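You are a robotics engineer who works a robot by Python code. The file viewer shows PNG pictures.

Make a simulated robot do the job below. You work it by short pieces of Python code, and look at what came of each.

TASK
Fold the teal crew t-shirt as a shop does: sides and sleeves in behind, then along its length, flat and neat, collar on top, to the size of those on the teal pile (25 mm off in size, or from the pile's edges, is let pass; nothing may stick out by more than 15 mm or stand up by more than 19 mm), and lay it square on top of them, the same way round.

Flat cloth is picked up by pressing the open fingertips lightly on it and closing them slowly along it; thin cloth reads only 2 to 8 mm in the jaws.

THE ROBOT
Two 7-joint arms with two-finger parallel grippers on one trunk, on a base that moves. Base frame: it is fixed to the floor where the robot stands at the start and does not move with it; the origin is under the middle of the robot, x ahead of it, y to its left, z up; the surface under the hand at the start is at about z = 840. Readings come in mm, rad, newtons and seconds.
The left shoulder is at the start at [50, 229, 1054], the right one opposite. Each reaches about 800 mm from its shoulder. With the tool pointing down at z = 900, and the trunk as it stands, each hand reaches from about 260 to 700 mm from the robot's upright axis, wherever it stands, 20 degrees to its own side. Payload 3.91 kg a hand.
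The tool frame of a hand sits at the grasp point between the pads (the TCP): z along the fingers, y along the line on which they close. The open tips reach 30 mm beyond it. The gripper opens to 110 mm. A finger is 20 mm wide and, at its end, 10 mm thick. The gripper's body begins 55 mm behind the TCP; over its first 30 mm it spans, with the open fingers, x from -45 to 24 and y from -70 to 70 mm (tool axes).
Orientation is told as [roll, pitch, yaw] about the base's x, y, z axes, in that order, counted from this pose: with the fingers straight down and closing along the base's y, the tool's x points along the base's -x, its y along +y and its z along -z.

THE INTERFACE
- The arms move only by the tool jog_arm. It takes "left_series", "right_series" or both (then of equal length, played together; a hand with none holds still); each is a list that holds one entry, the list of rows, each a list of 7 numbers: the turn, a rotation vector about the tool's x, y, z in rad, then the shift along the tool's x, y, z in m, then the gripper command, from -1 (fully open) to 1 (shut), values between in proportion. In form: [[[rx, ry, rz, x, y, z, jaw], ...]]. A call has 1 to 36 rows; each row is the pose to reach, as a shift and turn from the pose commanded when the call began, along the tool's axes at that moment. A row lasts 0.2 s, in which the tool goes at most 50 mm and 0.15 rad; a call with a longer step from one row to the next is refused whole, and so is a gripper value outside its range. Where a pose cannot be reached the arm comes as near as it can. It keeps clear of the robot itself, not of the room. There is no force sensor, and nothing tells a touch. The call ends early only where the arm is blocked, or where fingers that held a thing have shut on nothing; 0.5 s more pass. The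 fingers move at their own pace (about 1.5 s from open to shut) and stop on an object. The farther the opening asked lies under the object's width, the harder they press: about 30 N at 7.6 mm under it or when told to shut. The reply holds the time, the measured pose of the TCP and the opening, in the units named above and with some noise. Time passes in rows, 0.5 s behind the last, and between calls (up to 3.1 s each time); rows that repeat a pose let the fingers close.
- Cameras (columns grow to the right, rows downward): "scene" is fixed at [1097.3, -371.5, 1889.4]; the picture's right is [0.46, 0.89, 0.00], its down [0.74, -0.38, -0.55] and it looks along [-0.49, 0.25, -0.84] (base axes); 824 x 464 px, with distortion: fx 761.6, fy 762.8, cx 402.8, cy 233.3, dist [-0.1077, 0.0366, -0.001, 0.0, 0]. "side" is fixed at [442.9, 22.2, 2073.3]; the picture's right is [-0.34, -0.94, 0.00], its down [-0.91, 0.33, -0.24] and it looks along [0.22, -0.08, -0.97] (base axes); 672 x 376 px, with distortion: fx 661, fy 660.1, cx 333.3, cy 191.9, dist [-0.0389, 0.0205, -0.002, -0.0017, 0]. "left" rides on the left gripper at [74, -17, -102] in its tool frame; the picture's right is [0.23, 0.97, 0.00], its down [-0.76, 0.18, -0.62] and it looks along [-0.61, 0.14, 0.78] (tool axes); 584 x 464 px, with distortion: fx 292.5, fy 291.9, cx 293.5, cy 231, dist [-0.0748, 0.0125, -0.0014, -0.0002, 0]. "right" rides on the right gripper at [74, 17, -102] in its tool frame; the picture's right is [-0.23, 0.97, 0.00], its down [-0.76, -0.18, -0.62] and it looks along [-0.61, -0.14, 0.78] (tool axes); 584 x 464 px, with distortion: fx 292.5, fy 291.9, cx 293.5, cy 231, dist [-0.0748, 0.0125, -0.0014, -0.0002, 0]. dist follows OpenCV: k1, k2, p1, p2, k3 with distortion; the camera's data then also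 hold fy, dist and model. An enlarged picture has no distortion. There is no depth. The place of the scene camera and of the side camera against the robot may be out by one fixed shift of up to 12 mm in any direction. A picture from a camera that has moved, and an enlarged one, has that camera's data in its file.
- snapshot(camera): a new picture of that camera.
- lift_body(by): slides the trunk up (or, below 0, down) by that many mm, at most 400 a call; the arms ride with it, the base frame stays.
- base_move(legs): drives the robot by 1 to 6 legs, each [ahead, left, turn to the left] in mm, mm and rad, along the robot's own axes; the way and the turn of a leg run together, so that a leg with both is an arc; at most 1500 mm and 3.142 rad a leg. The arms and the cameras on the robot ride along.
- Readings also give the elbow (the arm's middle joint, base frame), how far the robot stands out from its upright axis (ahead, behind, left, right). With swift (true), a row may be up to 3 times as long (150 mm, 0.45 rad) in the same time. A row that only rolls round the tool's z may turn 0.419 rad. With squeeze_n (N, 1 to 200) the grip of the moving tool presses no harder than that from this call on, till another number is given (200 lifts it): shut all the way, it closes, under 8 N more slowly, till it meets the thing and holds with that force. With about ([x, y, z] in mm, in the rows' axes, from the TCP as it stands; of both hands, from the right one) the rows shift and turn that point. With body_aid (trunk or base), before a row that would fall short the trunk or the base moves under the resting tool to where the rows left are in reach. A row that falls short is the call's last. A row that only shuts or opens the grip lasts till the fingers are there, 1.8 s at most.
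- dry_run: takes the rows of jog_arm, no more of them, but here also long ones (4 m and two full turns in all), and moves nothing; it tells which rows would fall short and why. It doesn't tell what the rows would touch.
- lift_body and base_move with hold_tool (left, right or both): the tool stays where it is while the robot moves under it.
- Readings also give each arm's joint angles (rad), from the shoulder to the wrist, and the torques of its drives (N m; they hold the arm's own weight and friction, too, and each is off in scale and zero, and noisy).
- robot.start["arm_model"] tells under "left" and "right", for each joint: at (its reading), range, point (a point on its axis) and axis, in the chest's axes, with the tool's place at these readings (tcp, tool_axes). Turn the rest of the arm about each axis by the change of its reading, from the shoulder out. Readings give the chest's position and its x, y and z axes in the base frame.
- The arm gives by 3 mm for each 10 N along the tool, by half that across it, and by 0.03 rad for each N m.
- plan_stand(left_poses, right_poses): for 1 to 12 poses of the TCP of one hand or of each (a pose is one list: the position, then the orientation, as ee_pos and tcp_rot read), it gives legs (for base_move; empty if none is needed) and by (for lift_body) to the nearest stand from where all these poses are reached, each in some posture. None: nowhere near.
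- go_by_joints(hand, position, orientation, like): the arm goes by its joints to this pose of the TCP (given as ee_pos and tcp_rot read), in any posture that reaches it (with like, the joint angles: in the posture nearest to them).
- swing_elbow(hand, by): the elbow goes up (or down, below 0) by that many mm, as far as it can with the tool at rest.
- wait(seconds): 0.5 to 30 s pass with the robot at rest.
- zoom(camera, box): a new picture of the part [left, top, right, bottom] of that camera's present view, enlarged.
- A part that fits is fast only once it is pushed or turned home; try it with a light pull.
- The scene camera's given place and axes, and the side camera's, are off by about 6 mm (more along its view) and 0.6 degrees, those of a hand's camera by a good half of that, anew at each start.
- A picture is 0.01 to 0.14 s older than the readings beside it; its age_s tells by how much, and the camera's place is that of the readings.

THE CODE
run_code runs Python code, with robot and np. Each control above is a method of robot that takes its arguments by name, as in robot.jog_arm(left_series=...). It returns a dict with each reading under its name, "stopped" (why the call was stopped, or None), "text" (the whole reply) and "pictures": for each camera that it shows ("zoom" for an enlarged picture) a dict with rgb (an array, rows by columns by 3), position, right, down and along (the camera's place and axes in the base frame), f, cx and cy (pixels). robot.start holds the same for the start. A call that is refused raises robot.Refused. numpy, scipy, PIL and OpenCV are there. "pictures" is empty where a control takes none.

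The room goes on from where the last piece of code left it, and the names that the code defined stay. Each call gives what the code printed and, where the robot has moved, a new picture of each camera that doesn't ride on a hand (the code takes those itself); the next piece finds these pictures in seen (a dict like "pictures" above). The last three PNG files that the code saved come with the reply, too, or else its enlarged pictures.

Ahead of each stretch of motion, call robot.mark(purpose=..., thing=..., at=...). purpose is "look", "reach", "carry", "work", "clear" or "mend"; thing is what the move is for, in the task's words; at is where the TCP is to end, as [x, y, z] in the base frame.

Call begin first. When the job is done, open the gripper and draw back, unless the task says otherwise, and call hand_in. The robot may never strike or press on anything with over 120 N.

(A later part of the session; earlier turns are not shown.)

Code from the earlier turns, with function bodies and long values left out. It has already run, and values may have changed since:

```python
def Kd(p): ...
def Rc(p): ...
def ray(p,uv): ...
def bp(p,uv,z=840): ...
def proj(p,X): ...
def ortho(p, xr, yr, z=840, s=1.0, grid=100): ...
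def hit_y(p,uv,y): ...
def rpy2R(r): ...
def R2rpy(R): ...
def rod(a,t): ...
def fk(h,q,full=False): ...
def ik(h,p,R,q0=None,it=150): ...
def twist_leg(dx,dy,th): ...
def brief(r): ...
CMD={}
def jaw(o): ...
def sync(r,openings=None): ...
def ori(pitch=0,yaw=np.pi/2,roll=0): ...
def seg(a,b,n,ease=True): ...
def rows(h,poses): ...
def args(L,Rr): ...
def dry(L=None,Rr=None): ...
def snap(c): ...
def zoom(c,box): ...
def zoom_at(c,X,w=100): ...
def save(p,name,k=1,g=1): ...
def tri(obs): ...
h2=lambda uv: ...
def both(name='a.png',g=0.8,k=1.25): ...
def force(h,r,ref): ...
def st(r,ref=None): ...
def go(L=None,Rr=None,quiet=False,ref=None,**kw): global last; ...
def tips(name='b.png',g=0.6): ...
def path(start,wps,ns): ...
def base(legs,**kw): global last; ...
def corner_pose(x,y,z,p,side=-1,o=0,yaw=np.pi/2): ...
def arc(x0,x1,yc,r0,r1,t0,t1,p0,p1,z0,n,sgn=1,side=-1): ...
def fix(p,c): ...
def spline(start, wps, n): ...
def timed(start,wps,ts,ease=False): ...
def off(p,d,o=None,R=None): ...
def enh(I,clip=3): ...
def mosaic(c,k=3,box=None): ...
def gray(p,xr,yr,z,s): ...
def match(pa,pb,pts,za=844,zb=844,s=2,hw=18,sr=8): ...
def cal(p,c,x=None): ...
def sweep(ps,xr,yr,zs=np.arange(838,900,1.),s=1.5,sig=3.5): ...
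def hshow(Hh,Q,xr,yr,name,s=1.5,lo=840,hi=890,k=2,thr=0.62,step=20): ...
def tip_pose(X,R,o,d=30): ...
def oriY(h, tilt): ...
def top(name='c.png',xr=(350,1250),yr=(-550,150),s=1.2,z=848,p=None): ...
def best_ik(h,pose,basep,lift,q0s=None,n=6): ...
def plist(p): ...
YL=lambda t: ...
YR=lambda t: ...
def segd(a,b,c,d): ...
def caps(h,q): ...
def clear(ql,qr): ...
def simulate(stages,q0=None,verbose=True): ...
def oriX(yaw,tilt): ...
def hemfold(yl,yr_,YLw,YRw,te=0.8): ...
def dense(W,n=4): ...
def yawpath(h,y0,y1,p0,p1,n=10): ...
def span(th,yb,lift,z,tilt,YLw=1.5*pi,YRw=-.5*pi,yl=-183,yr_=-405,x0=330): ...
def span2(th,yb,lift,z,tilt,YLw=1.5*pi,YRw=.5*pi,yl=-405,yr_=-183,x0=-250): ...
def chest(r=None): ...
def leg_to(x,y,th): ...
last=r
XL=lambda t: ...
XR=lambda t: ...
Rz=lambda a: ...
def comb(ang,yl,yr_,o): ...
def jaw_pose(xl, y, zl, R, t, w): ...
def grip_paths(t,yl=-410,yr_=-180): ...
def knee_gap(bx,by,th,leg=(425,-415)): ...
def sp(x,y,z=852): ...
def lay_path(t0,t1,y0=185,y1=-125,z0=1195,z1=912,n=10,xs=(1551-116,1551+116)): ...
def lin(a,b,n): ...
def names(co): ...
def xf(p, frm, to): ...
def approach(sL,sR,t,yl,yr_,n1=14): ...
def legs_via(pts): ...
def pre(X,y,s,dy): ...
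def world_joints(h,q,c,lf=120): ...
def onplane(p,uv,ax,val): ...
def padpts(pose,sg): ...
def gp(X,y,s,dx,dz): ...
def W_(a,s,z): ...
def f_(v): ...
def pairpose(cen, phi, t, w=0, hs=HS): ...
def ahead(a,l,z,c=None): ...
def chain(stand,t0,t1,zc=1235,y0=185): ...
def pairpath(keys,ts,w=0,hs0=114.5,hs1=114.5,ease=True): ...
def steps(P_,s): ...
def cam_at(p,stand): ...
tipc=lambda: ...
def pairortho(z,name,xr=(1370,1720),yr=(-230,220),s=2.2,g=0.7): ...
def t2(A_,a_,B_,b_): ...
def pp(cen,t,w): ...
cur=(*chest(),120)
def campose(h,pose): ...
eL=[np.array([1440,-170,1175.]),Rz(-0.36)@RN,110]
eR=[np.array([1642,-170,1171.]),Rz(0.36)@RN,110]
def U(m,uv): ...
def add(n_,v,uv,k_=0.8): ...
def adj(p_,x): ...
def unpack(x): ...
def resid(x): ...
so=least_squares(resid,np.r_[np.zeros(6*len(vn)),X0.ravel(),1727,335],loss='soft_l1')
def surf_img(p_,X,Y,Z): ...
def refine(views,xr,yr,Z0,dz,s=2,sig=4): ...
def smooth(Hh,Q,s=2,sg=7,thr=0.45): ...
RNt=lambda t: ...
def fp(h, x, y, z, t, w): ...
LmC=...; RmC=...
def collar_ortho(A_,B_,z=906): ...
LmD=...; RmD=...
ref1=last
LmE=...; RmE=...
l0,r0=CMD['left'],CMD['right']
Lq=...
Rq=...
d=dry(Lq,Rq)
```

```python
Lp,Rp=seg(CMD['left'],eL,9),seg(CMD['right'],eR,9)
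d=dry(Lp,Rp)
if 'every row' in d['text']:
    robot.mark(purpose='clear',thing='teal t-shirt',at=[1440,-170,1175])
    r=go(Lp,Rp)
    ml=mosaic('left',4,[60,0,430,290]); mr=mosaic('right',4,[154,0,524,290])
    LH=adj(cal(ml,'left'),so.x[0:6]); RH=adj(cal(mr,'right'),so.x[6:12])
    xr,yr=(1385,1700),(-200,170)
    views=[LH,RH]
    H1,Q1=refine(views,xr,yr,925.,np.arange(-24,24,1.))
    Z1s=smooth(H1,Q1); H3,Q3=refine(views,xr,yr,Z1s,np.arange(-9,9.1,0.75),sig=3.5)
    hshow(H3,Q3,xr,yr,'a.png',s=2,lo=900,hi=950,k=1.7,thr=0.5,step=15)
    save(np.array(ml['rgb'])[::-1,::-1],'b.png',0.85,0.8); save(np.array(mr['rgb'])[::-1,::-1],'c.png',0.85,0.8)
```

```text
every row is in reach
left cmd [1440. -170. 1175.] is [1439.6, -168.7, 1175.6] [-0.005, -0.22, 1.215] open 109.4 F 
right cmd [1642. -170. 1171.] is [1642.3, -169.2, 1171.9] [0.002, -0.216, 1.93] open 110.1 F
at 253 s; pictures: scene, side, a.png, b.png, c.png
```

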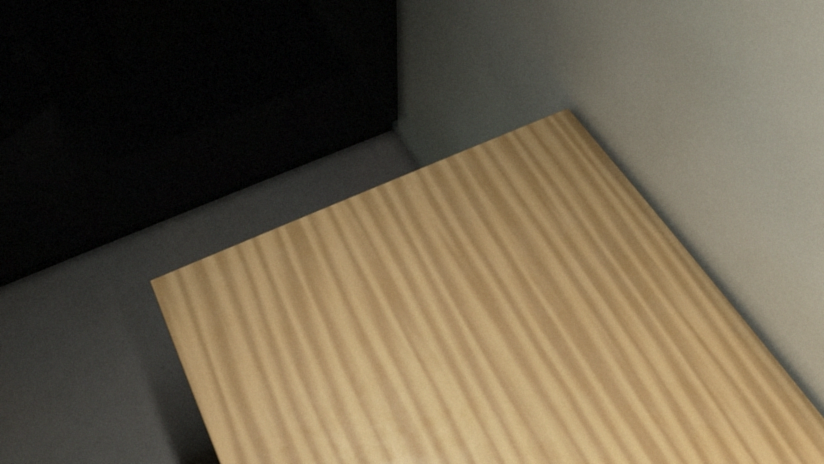

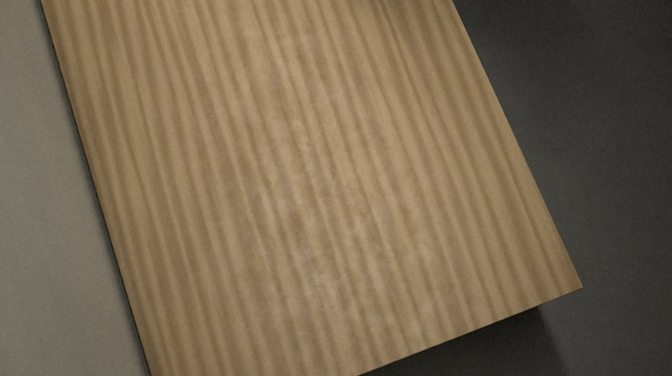

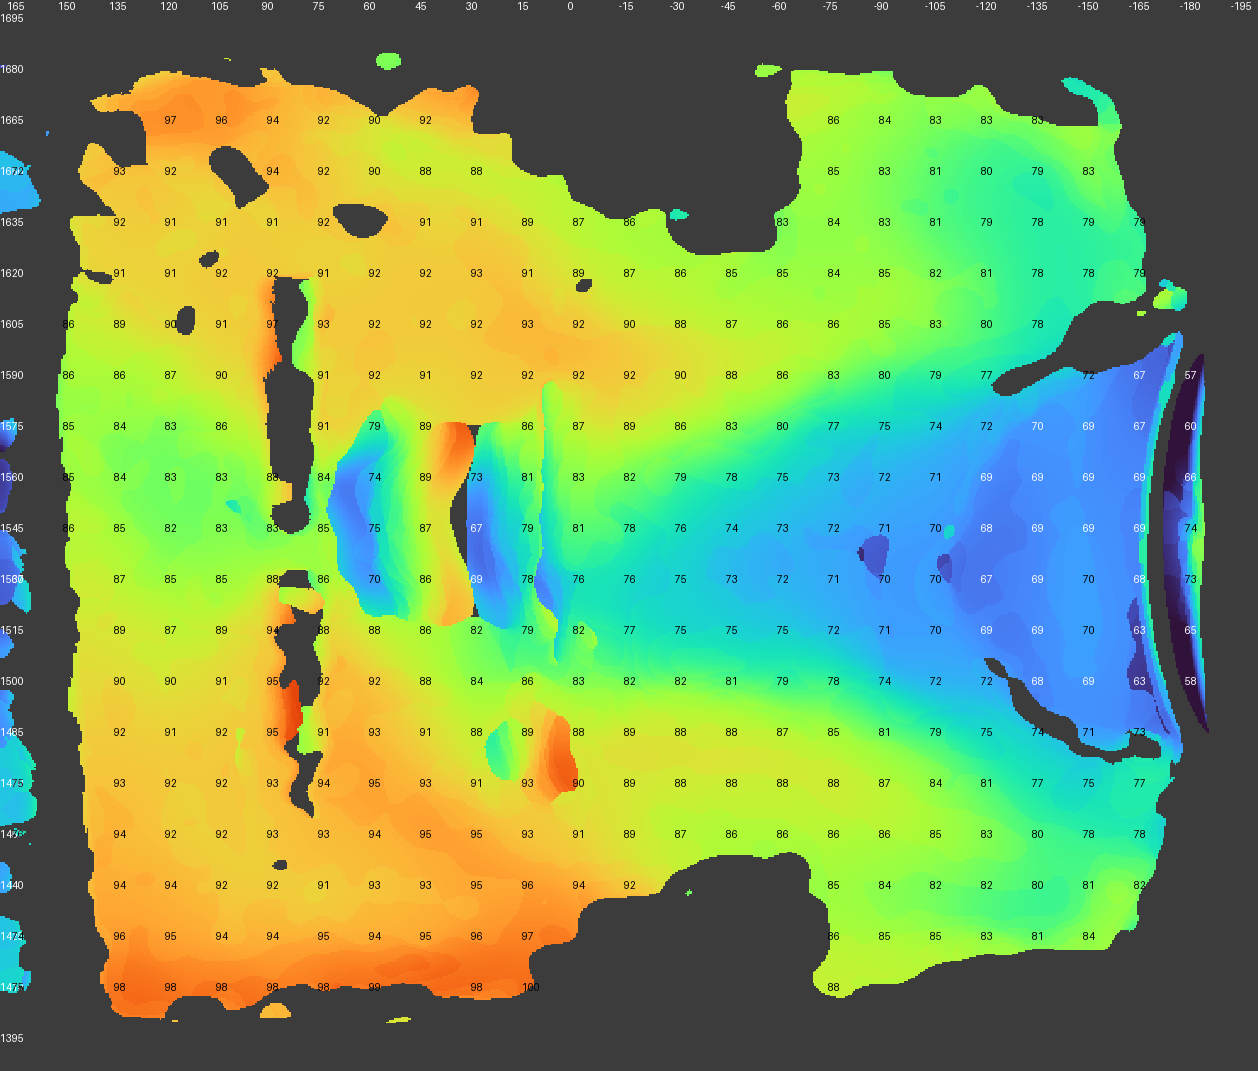

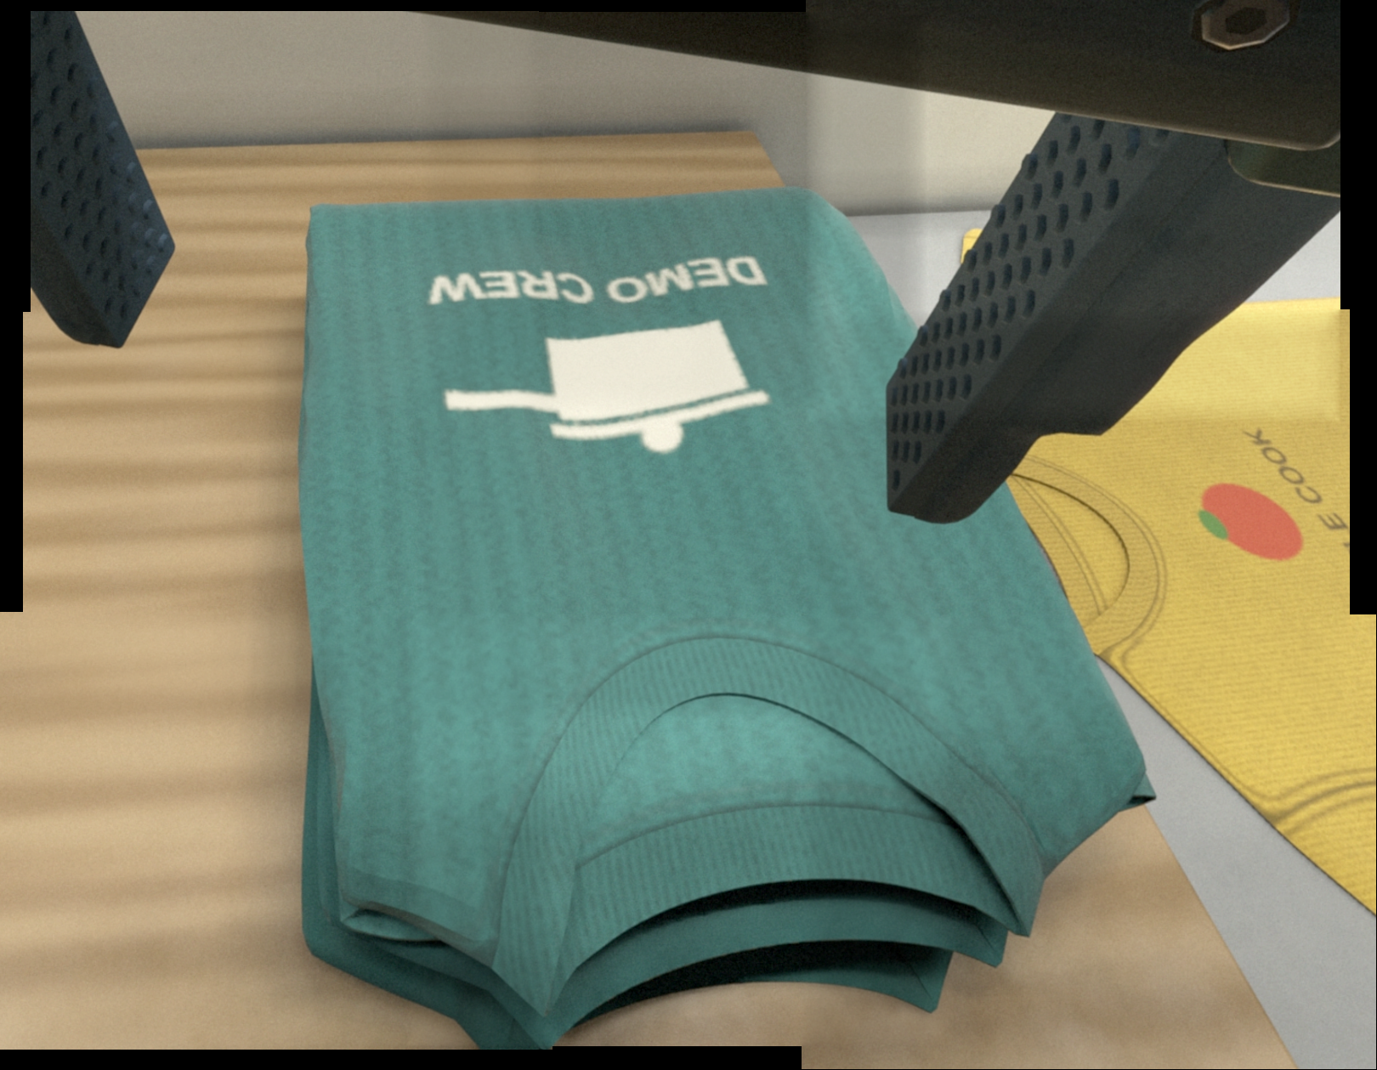

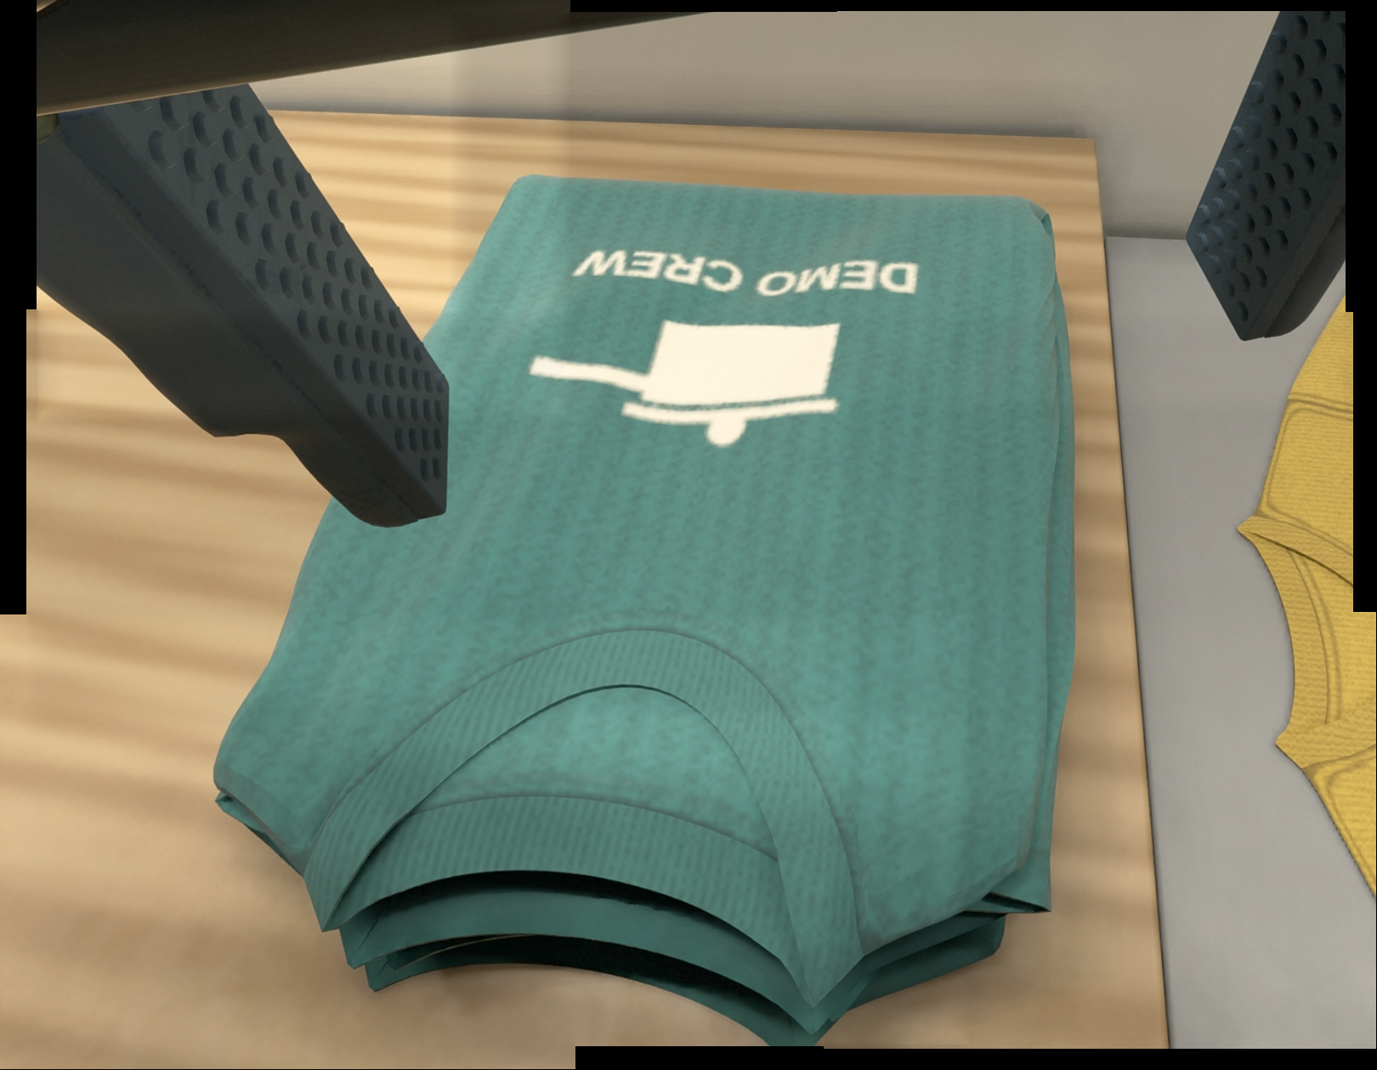

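```python
def pats(h,x,ys,ts_,zp):
    W=[fp(h,x,ys[0]-40,1000,0.62,42),fp(h,x,ys[0],950,ts_[0],42)]; T=[8,11]
    for i,(y,t) in enumerate(zip(ys,ts_)):
        if i: W+=[fp(h,x,y+6,947,t,42)]; T+=[T[-1]+1]
        W+=[fp(h,x,y,zp,t,42),fp(h,x,y,zp,t,42),fp(h,x,y-4,947,t,42)]; T+=[T[-1]+3,T[-1]+4,T[-1]+6]
    return W,T
def pats(h,x,ys,ts_,zp):
    P_=timed(CMD[h],[fp(h,x,ys[0]-45,1005,0.6,42),fp(h,x,ys[0],948,ts_[0],42)],[8,11],True)
    for i,(y,t) in enumerate(zip(ys,ts_)):
        if i: P_+=[fp(h,x,(y+ys[i-1])/2,952,(t+ts_[i-1])/2,42),fp(h,x,y,946,t,42)]
        P_+=[fp(h,x,y,z,t,42) for z in (930,918,zp,zp,926,945)]
    return P_
Lp=pats('left',1438,[118,66,14],[0.7,0.62,0.55],912.5); Rp=pats('right',1642,[120,76,28],[0.7,0.62,0.55],912)
print(len(Lp),steps(Lp,CMD['left']),steps(Rp,CMD['right']))
d=dry(Lp,Rp); simulate([('pats',cur,Lp[:15],Rp[:15])])
for p_ in (Lp[13],Rp[13]): print('camera',(p_[0]+p_[1]@[74,0,-102]).round())
```

```text
33 (40.4, 0.081) (40.7, 0.081)
every row is in reach
   pats err 0.002 0.001 arm-arm 42 torso 140 margin 0.09 0.50 [1.4, -0.3, -1.6, 0.1, -1.9, 0.8, -2.6] [1.6, 0.4, -2.0, 0.9, -1.9, 0.7, -2.2]
camera [1436.  -24.  972.]
camera [1644.  -22.  967.]
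at 253 s; pictures: scene, side
```

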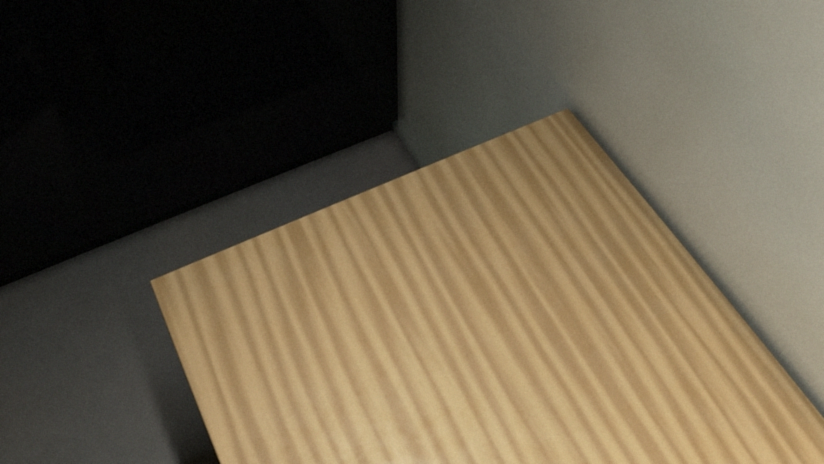

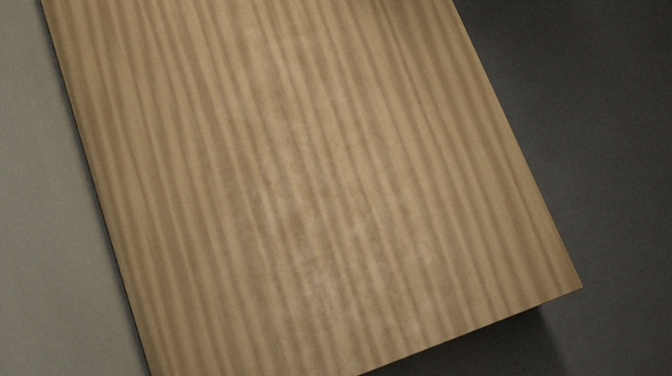

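```python
Lp=pats('left',1438,[117,68,18],[0.74,0.63,0.55],912.5); Rp=pats('right',1642,[122,78,32],[0.72,0.63,0.55],912)
d=dry(Lp,Rp); simulate([('pats',cur,Lp[:15],Rp[:15])])
if 'every row' in d['text']:
    robot.mark(purpose='mend',thing='teal t-shirt: press its side creases flat',at=[float(v) for v in Lp[-1][0].round()])
    r=go(Lp,Rp)
    if not r['stopped']:
        Lq=timed(CMD['left'],[off(CMD['left'],[0,-15,45],60),eL],[2,11]); Rq=timed(CMD['right'],[off(CMD['right'],[0,-15,45],60),eR],[2,11])
        print(steps(Lq,CMD['left']),steps(Rq,CMD['right']))
        robot.mark(purpose='clear',thing='teal t-shirt',at=[1440,-170,1175])
        r=go(Lq,Rq)
        ml=mosaic('left',4,[60,0,430,290]); mr=mosaic('right',4,[154,0,524,290])
        LI=adj(cal(ml,'left'),so.x[0:6]); RI=adj(cal(mr,'right'),so.x[6:12])
        views=[LI,RI]
        H1,Q1=refine(views,xr,yr,925.,np.arange(-24,24,1.))
        Z1s=smooth(H1,Q1); H4,Q4=refine(views,xr,yr,Z1s,np.arange(-9,9.1,0.75),sig=3.5)
        hshow(H4,Q4,xr,yr,'a.png',s=2,lo=900,hi=950,k=1.7,thr=0.5,step=15)
        save(np.array(ml['rgb'])[::-1,::-1],'b.png',0.85,0.8); save(np.array(mr['rgb'])[::-1,::-1],'c.png',0.85,0.8)
```

```text
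every row is in reach
   pats err 0.001 0.001 arm-arm 42 torso 167 margin 0.23 0.50 [1.4, -0.2, -1.7, 0.4, -2.0, 0.8, -2.4] [1.6, 0.4, -2.0, 0.9, -1.9, 0.7, -2.2]
left cmd [1436.     2.3  975.8] is [1435.9, 2.7, 976.3] [-0.003, -0.55, 1.574] open 42.4 F 
right cmd [1643.5   16.3  971.3] is [1643.8, 16.8, 972.6] [-0.003, -0.552, 1.574] open 41.4 F 
(28.1, 0.054) (30.5, 0.054)
left cmd [1440. -170. 1175.] is [1439.5, -169.9, 1175.7] [0.003, -0.222, 1.211] open 109.8 F 
right cmd [1642. -170. 1171.] is [1641.8, -169.9, 1172.6] [-0.002, -0.218, 1.93] open 110.1 F
at 262 s; pictures: scene, side, a.png, b.png, c.png
```

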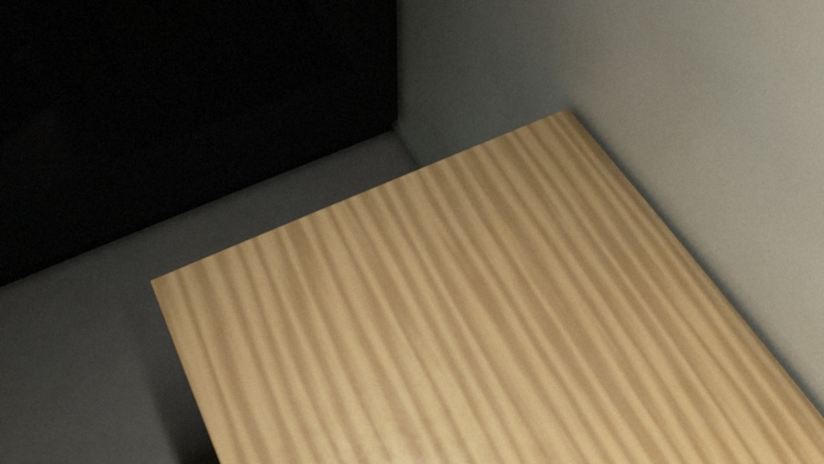

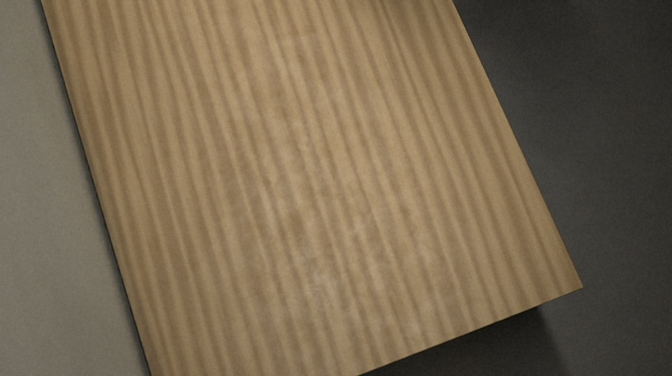

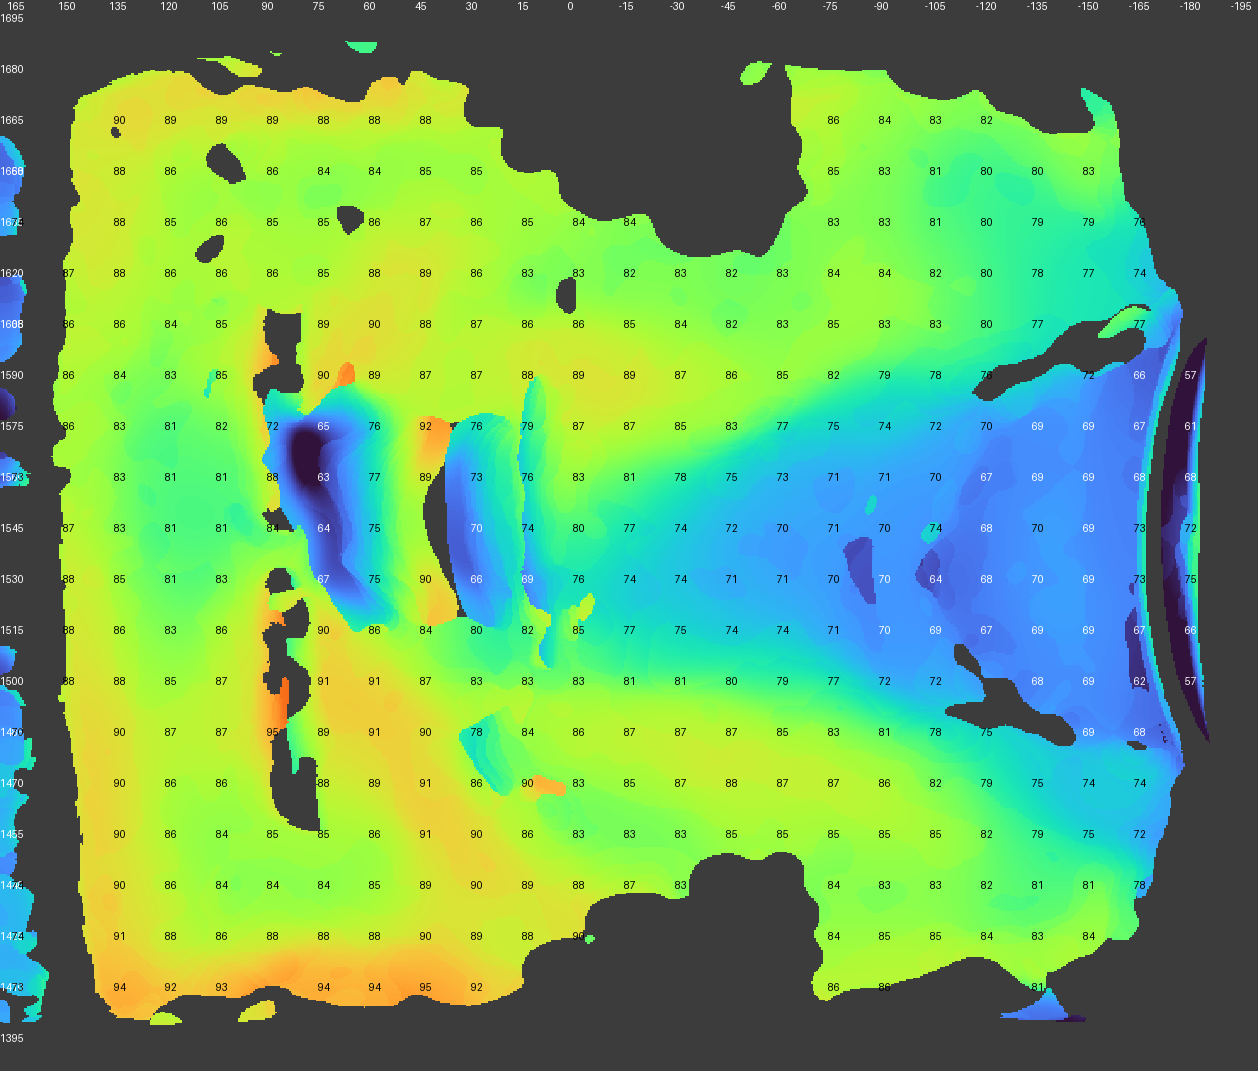

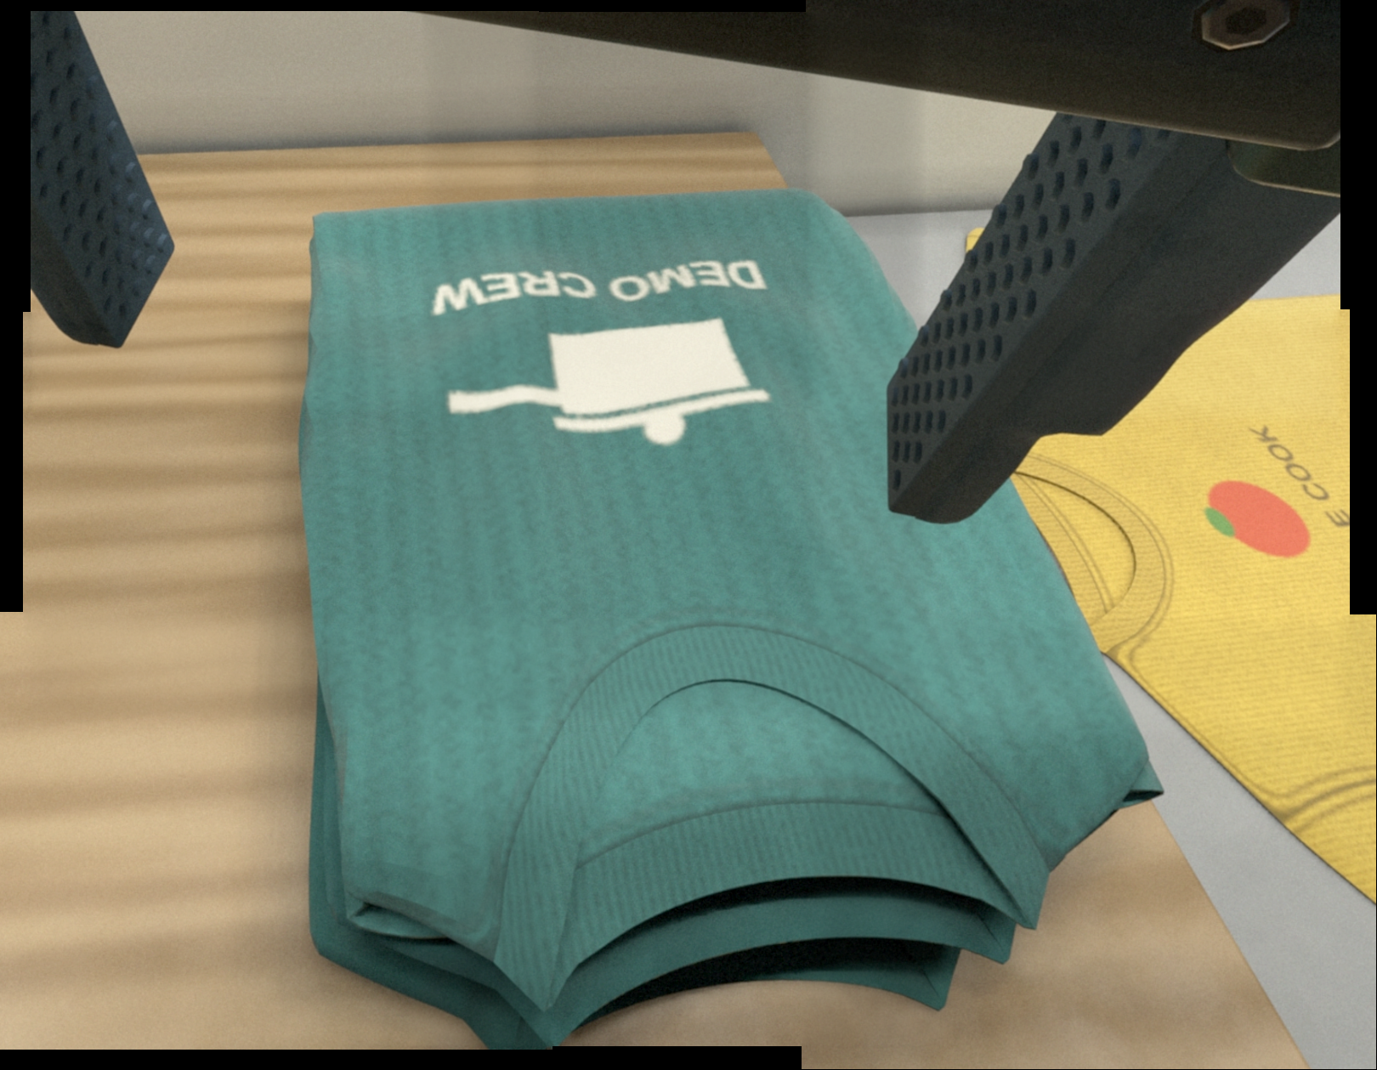

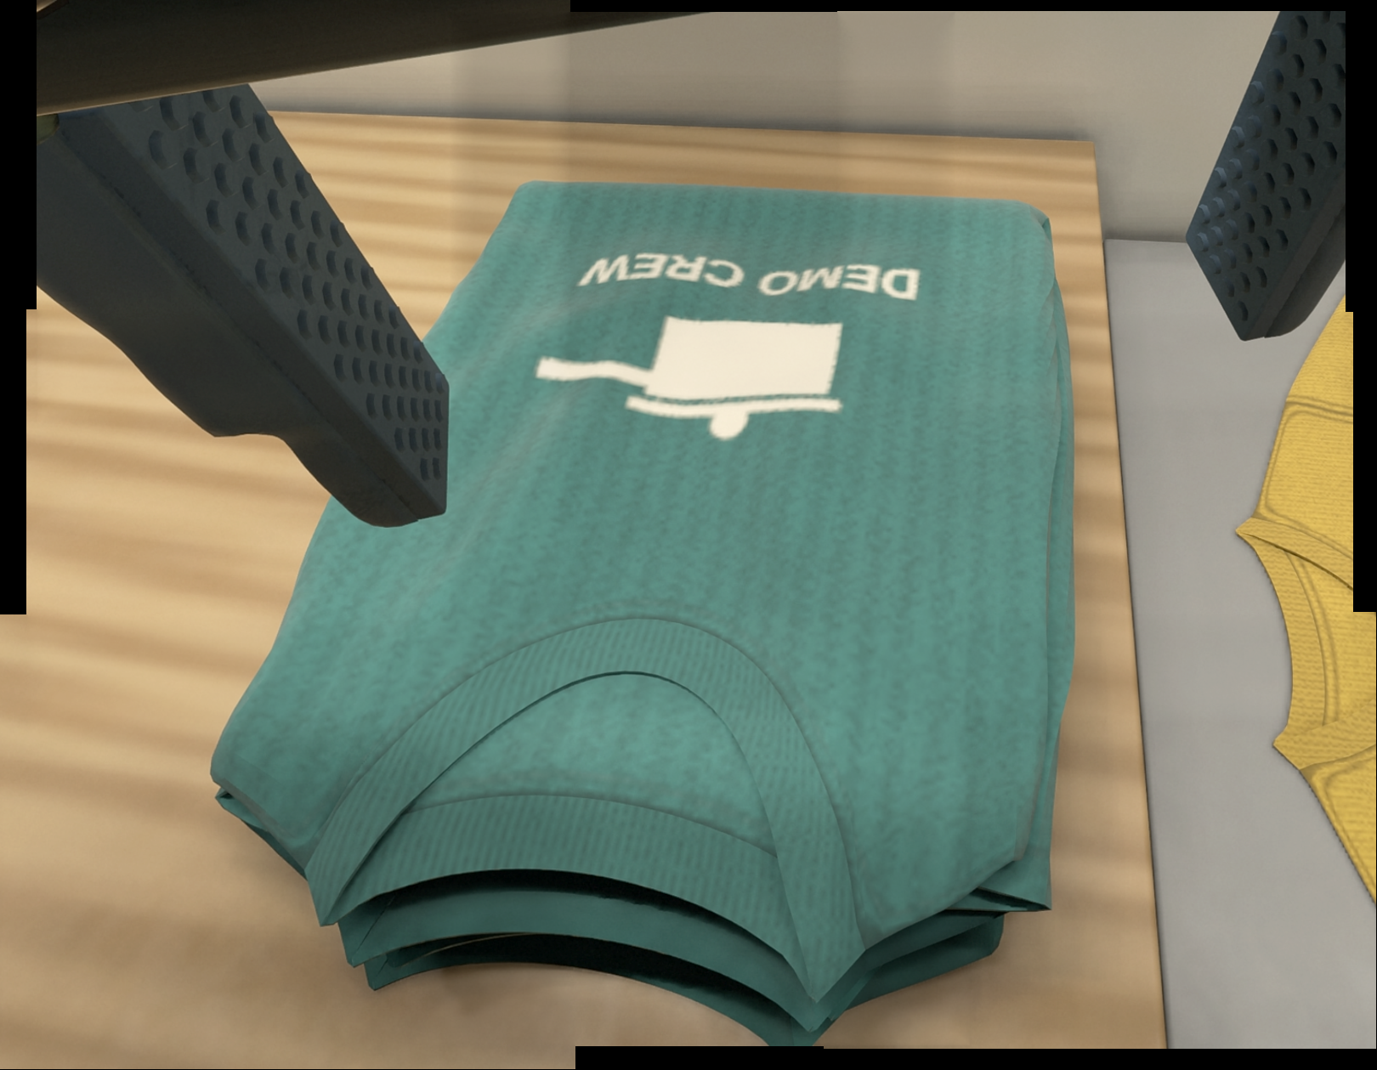

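```python
k=0.85
pr={'my L tip':([549,1010],[327,925]),'my R tip':([1033,929],[818,1000]),'pile L tip':([553,1047],[352,965]),'pile R tip':([1003,963],[815,1033]),'R hem':([1163,793],[1049,908]),'R shoulder':([1147,757],[1018,861]),'L shoulder':([347,893],[213,776]),'L hem':([349,918],[217,797]),'far L':([315,215],[523,183]),'far R':([808,190],[1030,203])}
for n_,(a_,b_) in pr.items(): print(n_,*tri([(LI,U(LI,a_)),(RI,U(RI,b_))]))
print('left edge',bp(LI,[U(LI,u) for u in ([312,240],[302,420],[302,500],[318,660])],918).round()[:,:2].tolist())
print('right edge, lower half',bp(RI,[U(RI,u) for u in ([1054,270],[1072,400],[1075,640],[1052,800])],906).round()[:,:2].tolist())
print('right edge, upper half',bp(RI,[U(RI,u) for u in ([1050,290],[1050,500],[1047,700])],922).round()[:,:2].tolist())
print('pile left, low shirt',bp(LI,[U(LI,u) for u in ([313,760],[309,900])],850).round()[:,:2].tolist())
xs=np.arange(xr[1],xr[0],-.5); ys=np.arange(yr[1],yr[0],-.5); Y,X=np.meshgrid(ys,xs)
Z4=smooth(H4,Q4,sg=4); m_=(Q4>0.5)&(Y>-150)&(Y<140)&(X>1406)&(X<1674)&~((X>1465)&(X<1620)&(Y>0)&(Y<100)); print('top',np.percentile(Z4[m_],[5,50,95,99.9]).round(1))
save(np.hstack([surf_img(v,X,Y,Z4).astype(np.uint8) for v in (LI,RI)]),'a.png',1.05,0.8)
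```

```text
my L tip [1465.9 -187.9  904.6] [0.0, 0.0]
my R tip [1617.3 -186.9  903.7] [0.2, 0.2]
pile L tip [1468.1 -192.3  883.2] [0.1, 0.1]
pile R tip [1615.2 -189.6  880.4] [0.4, 0.4]
R hem [1682.2 -156.9  906.3] [0.4, 0.4]
R shoulder [1672.2 -150.9  922.5] [0.5, 0.5]
L shoulder [1410.  -155.5  914.7] [0.3, 0.3]
L hem [1410.2 -159.4  907.1] [0.0, 0.0]
far L [1399.   142.3  932.9] [0.3, 0.3]
far R [1674.2  157.6  923.1] [0.2, 0.2]
left edge [[1397.0, 141.0], [1394.0, 22.0], [1395.0, -19.0], [1401.0, -85.0]]
right edge, lower half [[1687.0, 125.0], [1694.0, 39.0], [1692.0, -73.0], [1683.0, -127.0]]
right edge, upper half [[1684.0, 93.0], [1683.0, -26.0], [1681.0, -103.0]]
pile left, low shirt [[1395.0, -89.0], [1394.0, -136.0]]
top [909.4 923.7 929.9 934.1]
at 262 s; pictures: a.png
```

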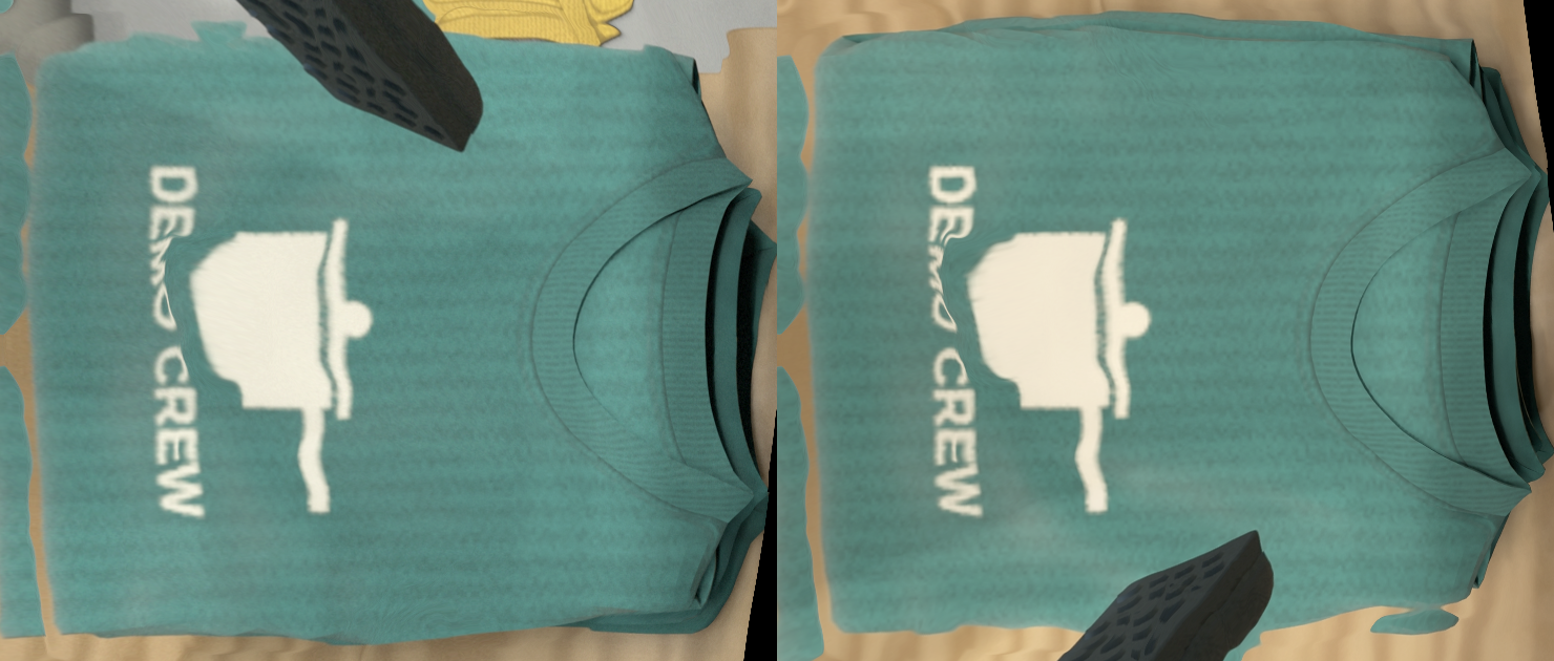

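Request:
hand_in()

```text
Handed in.
```

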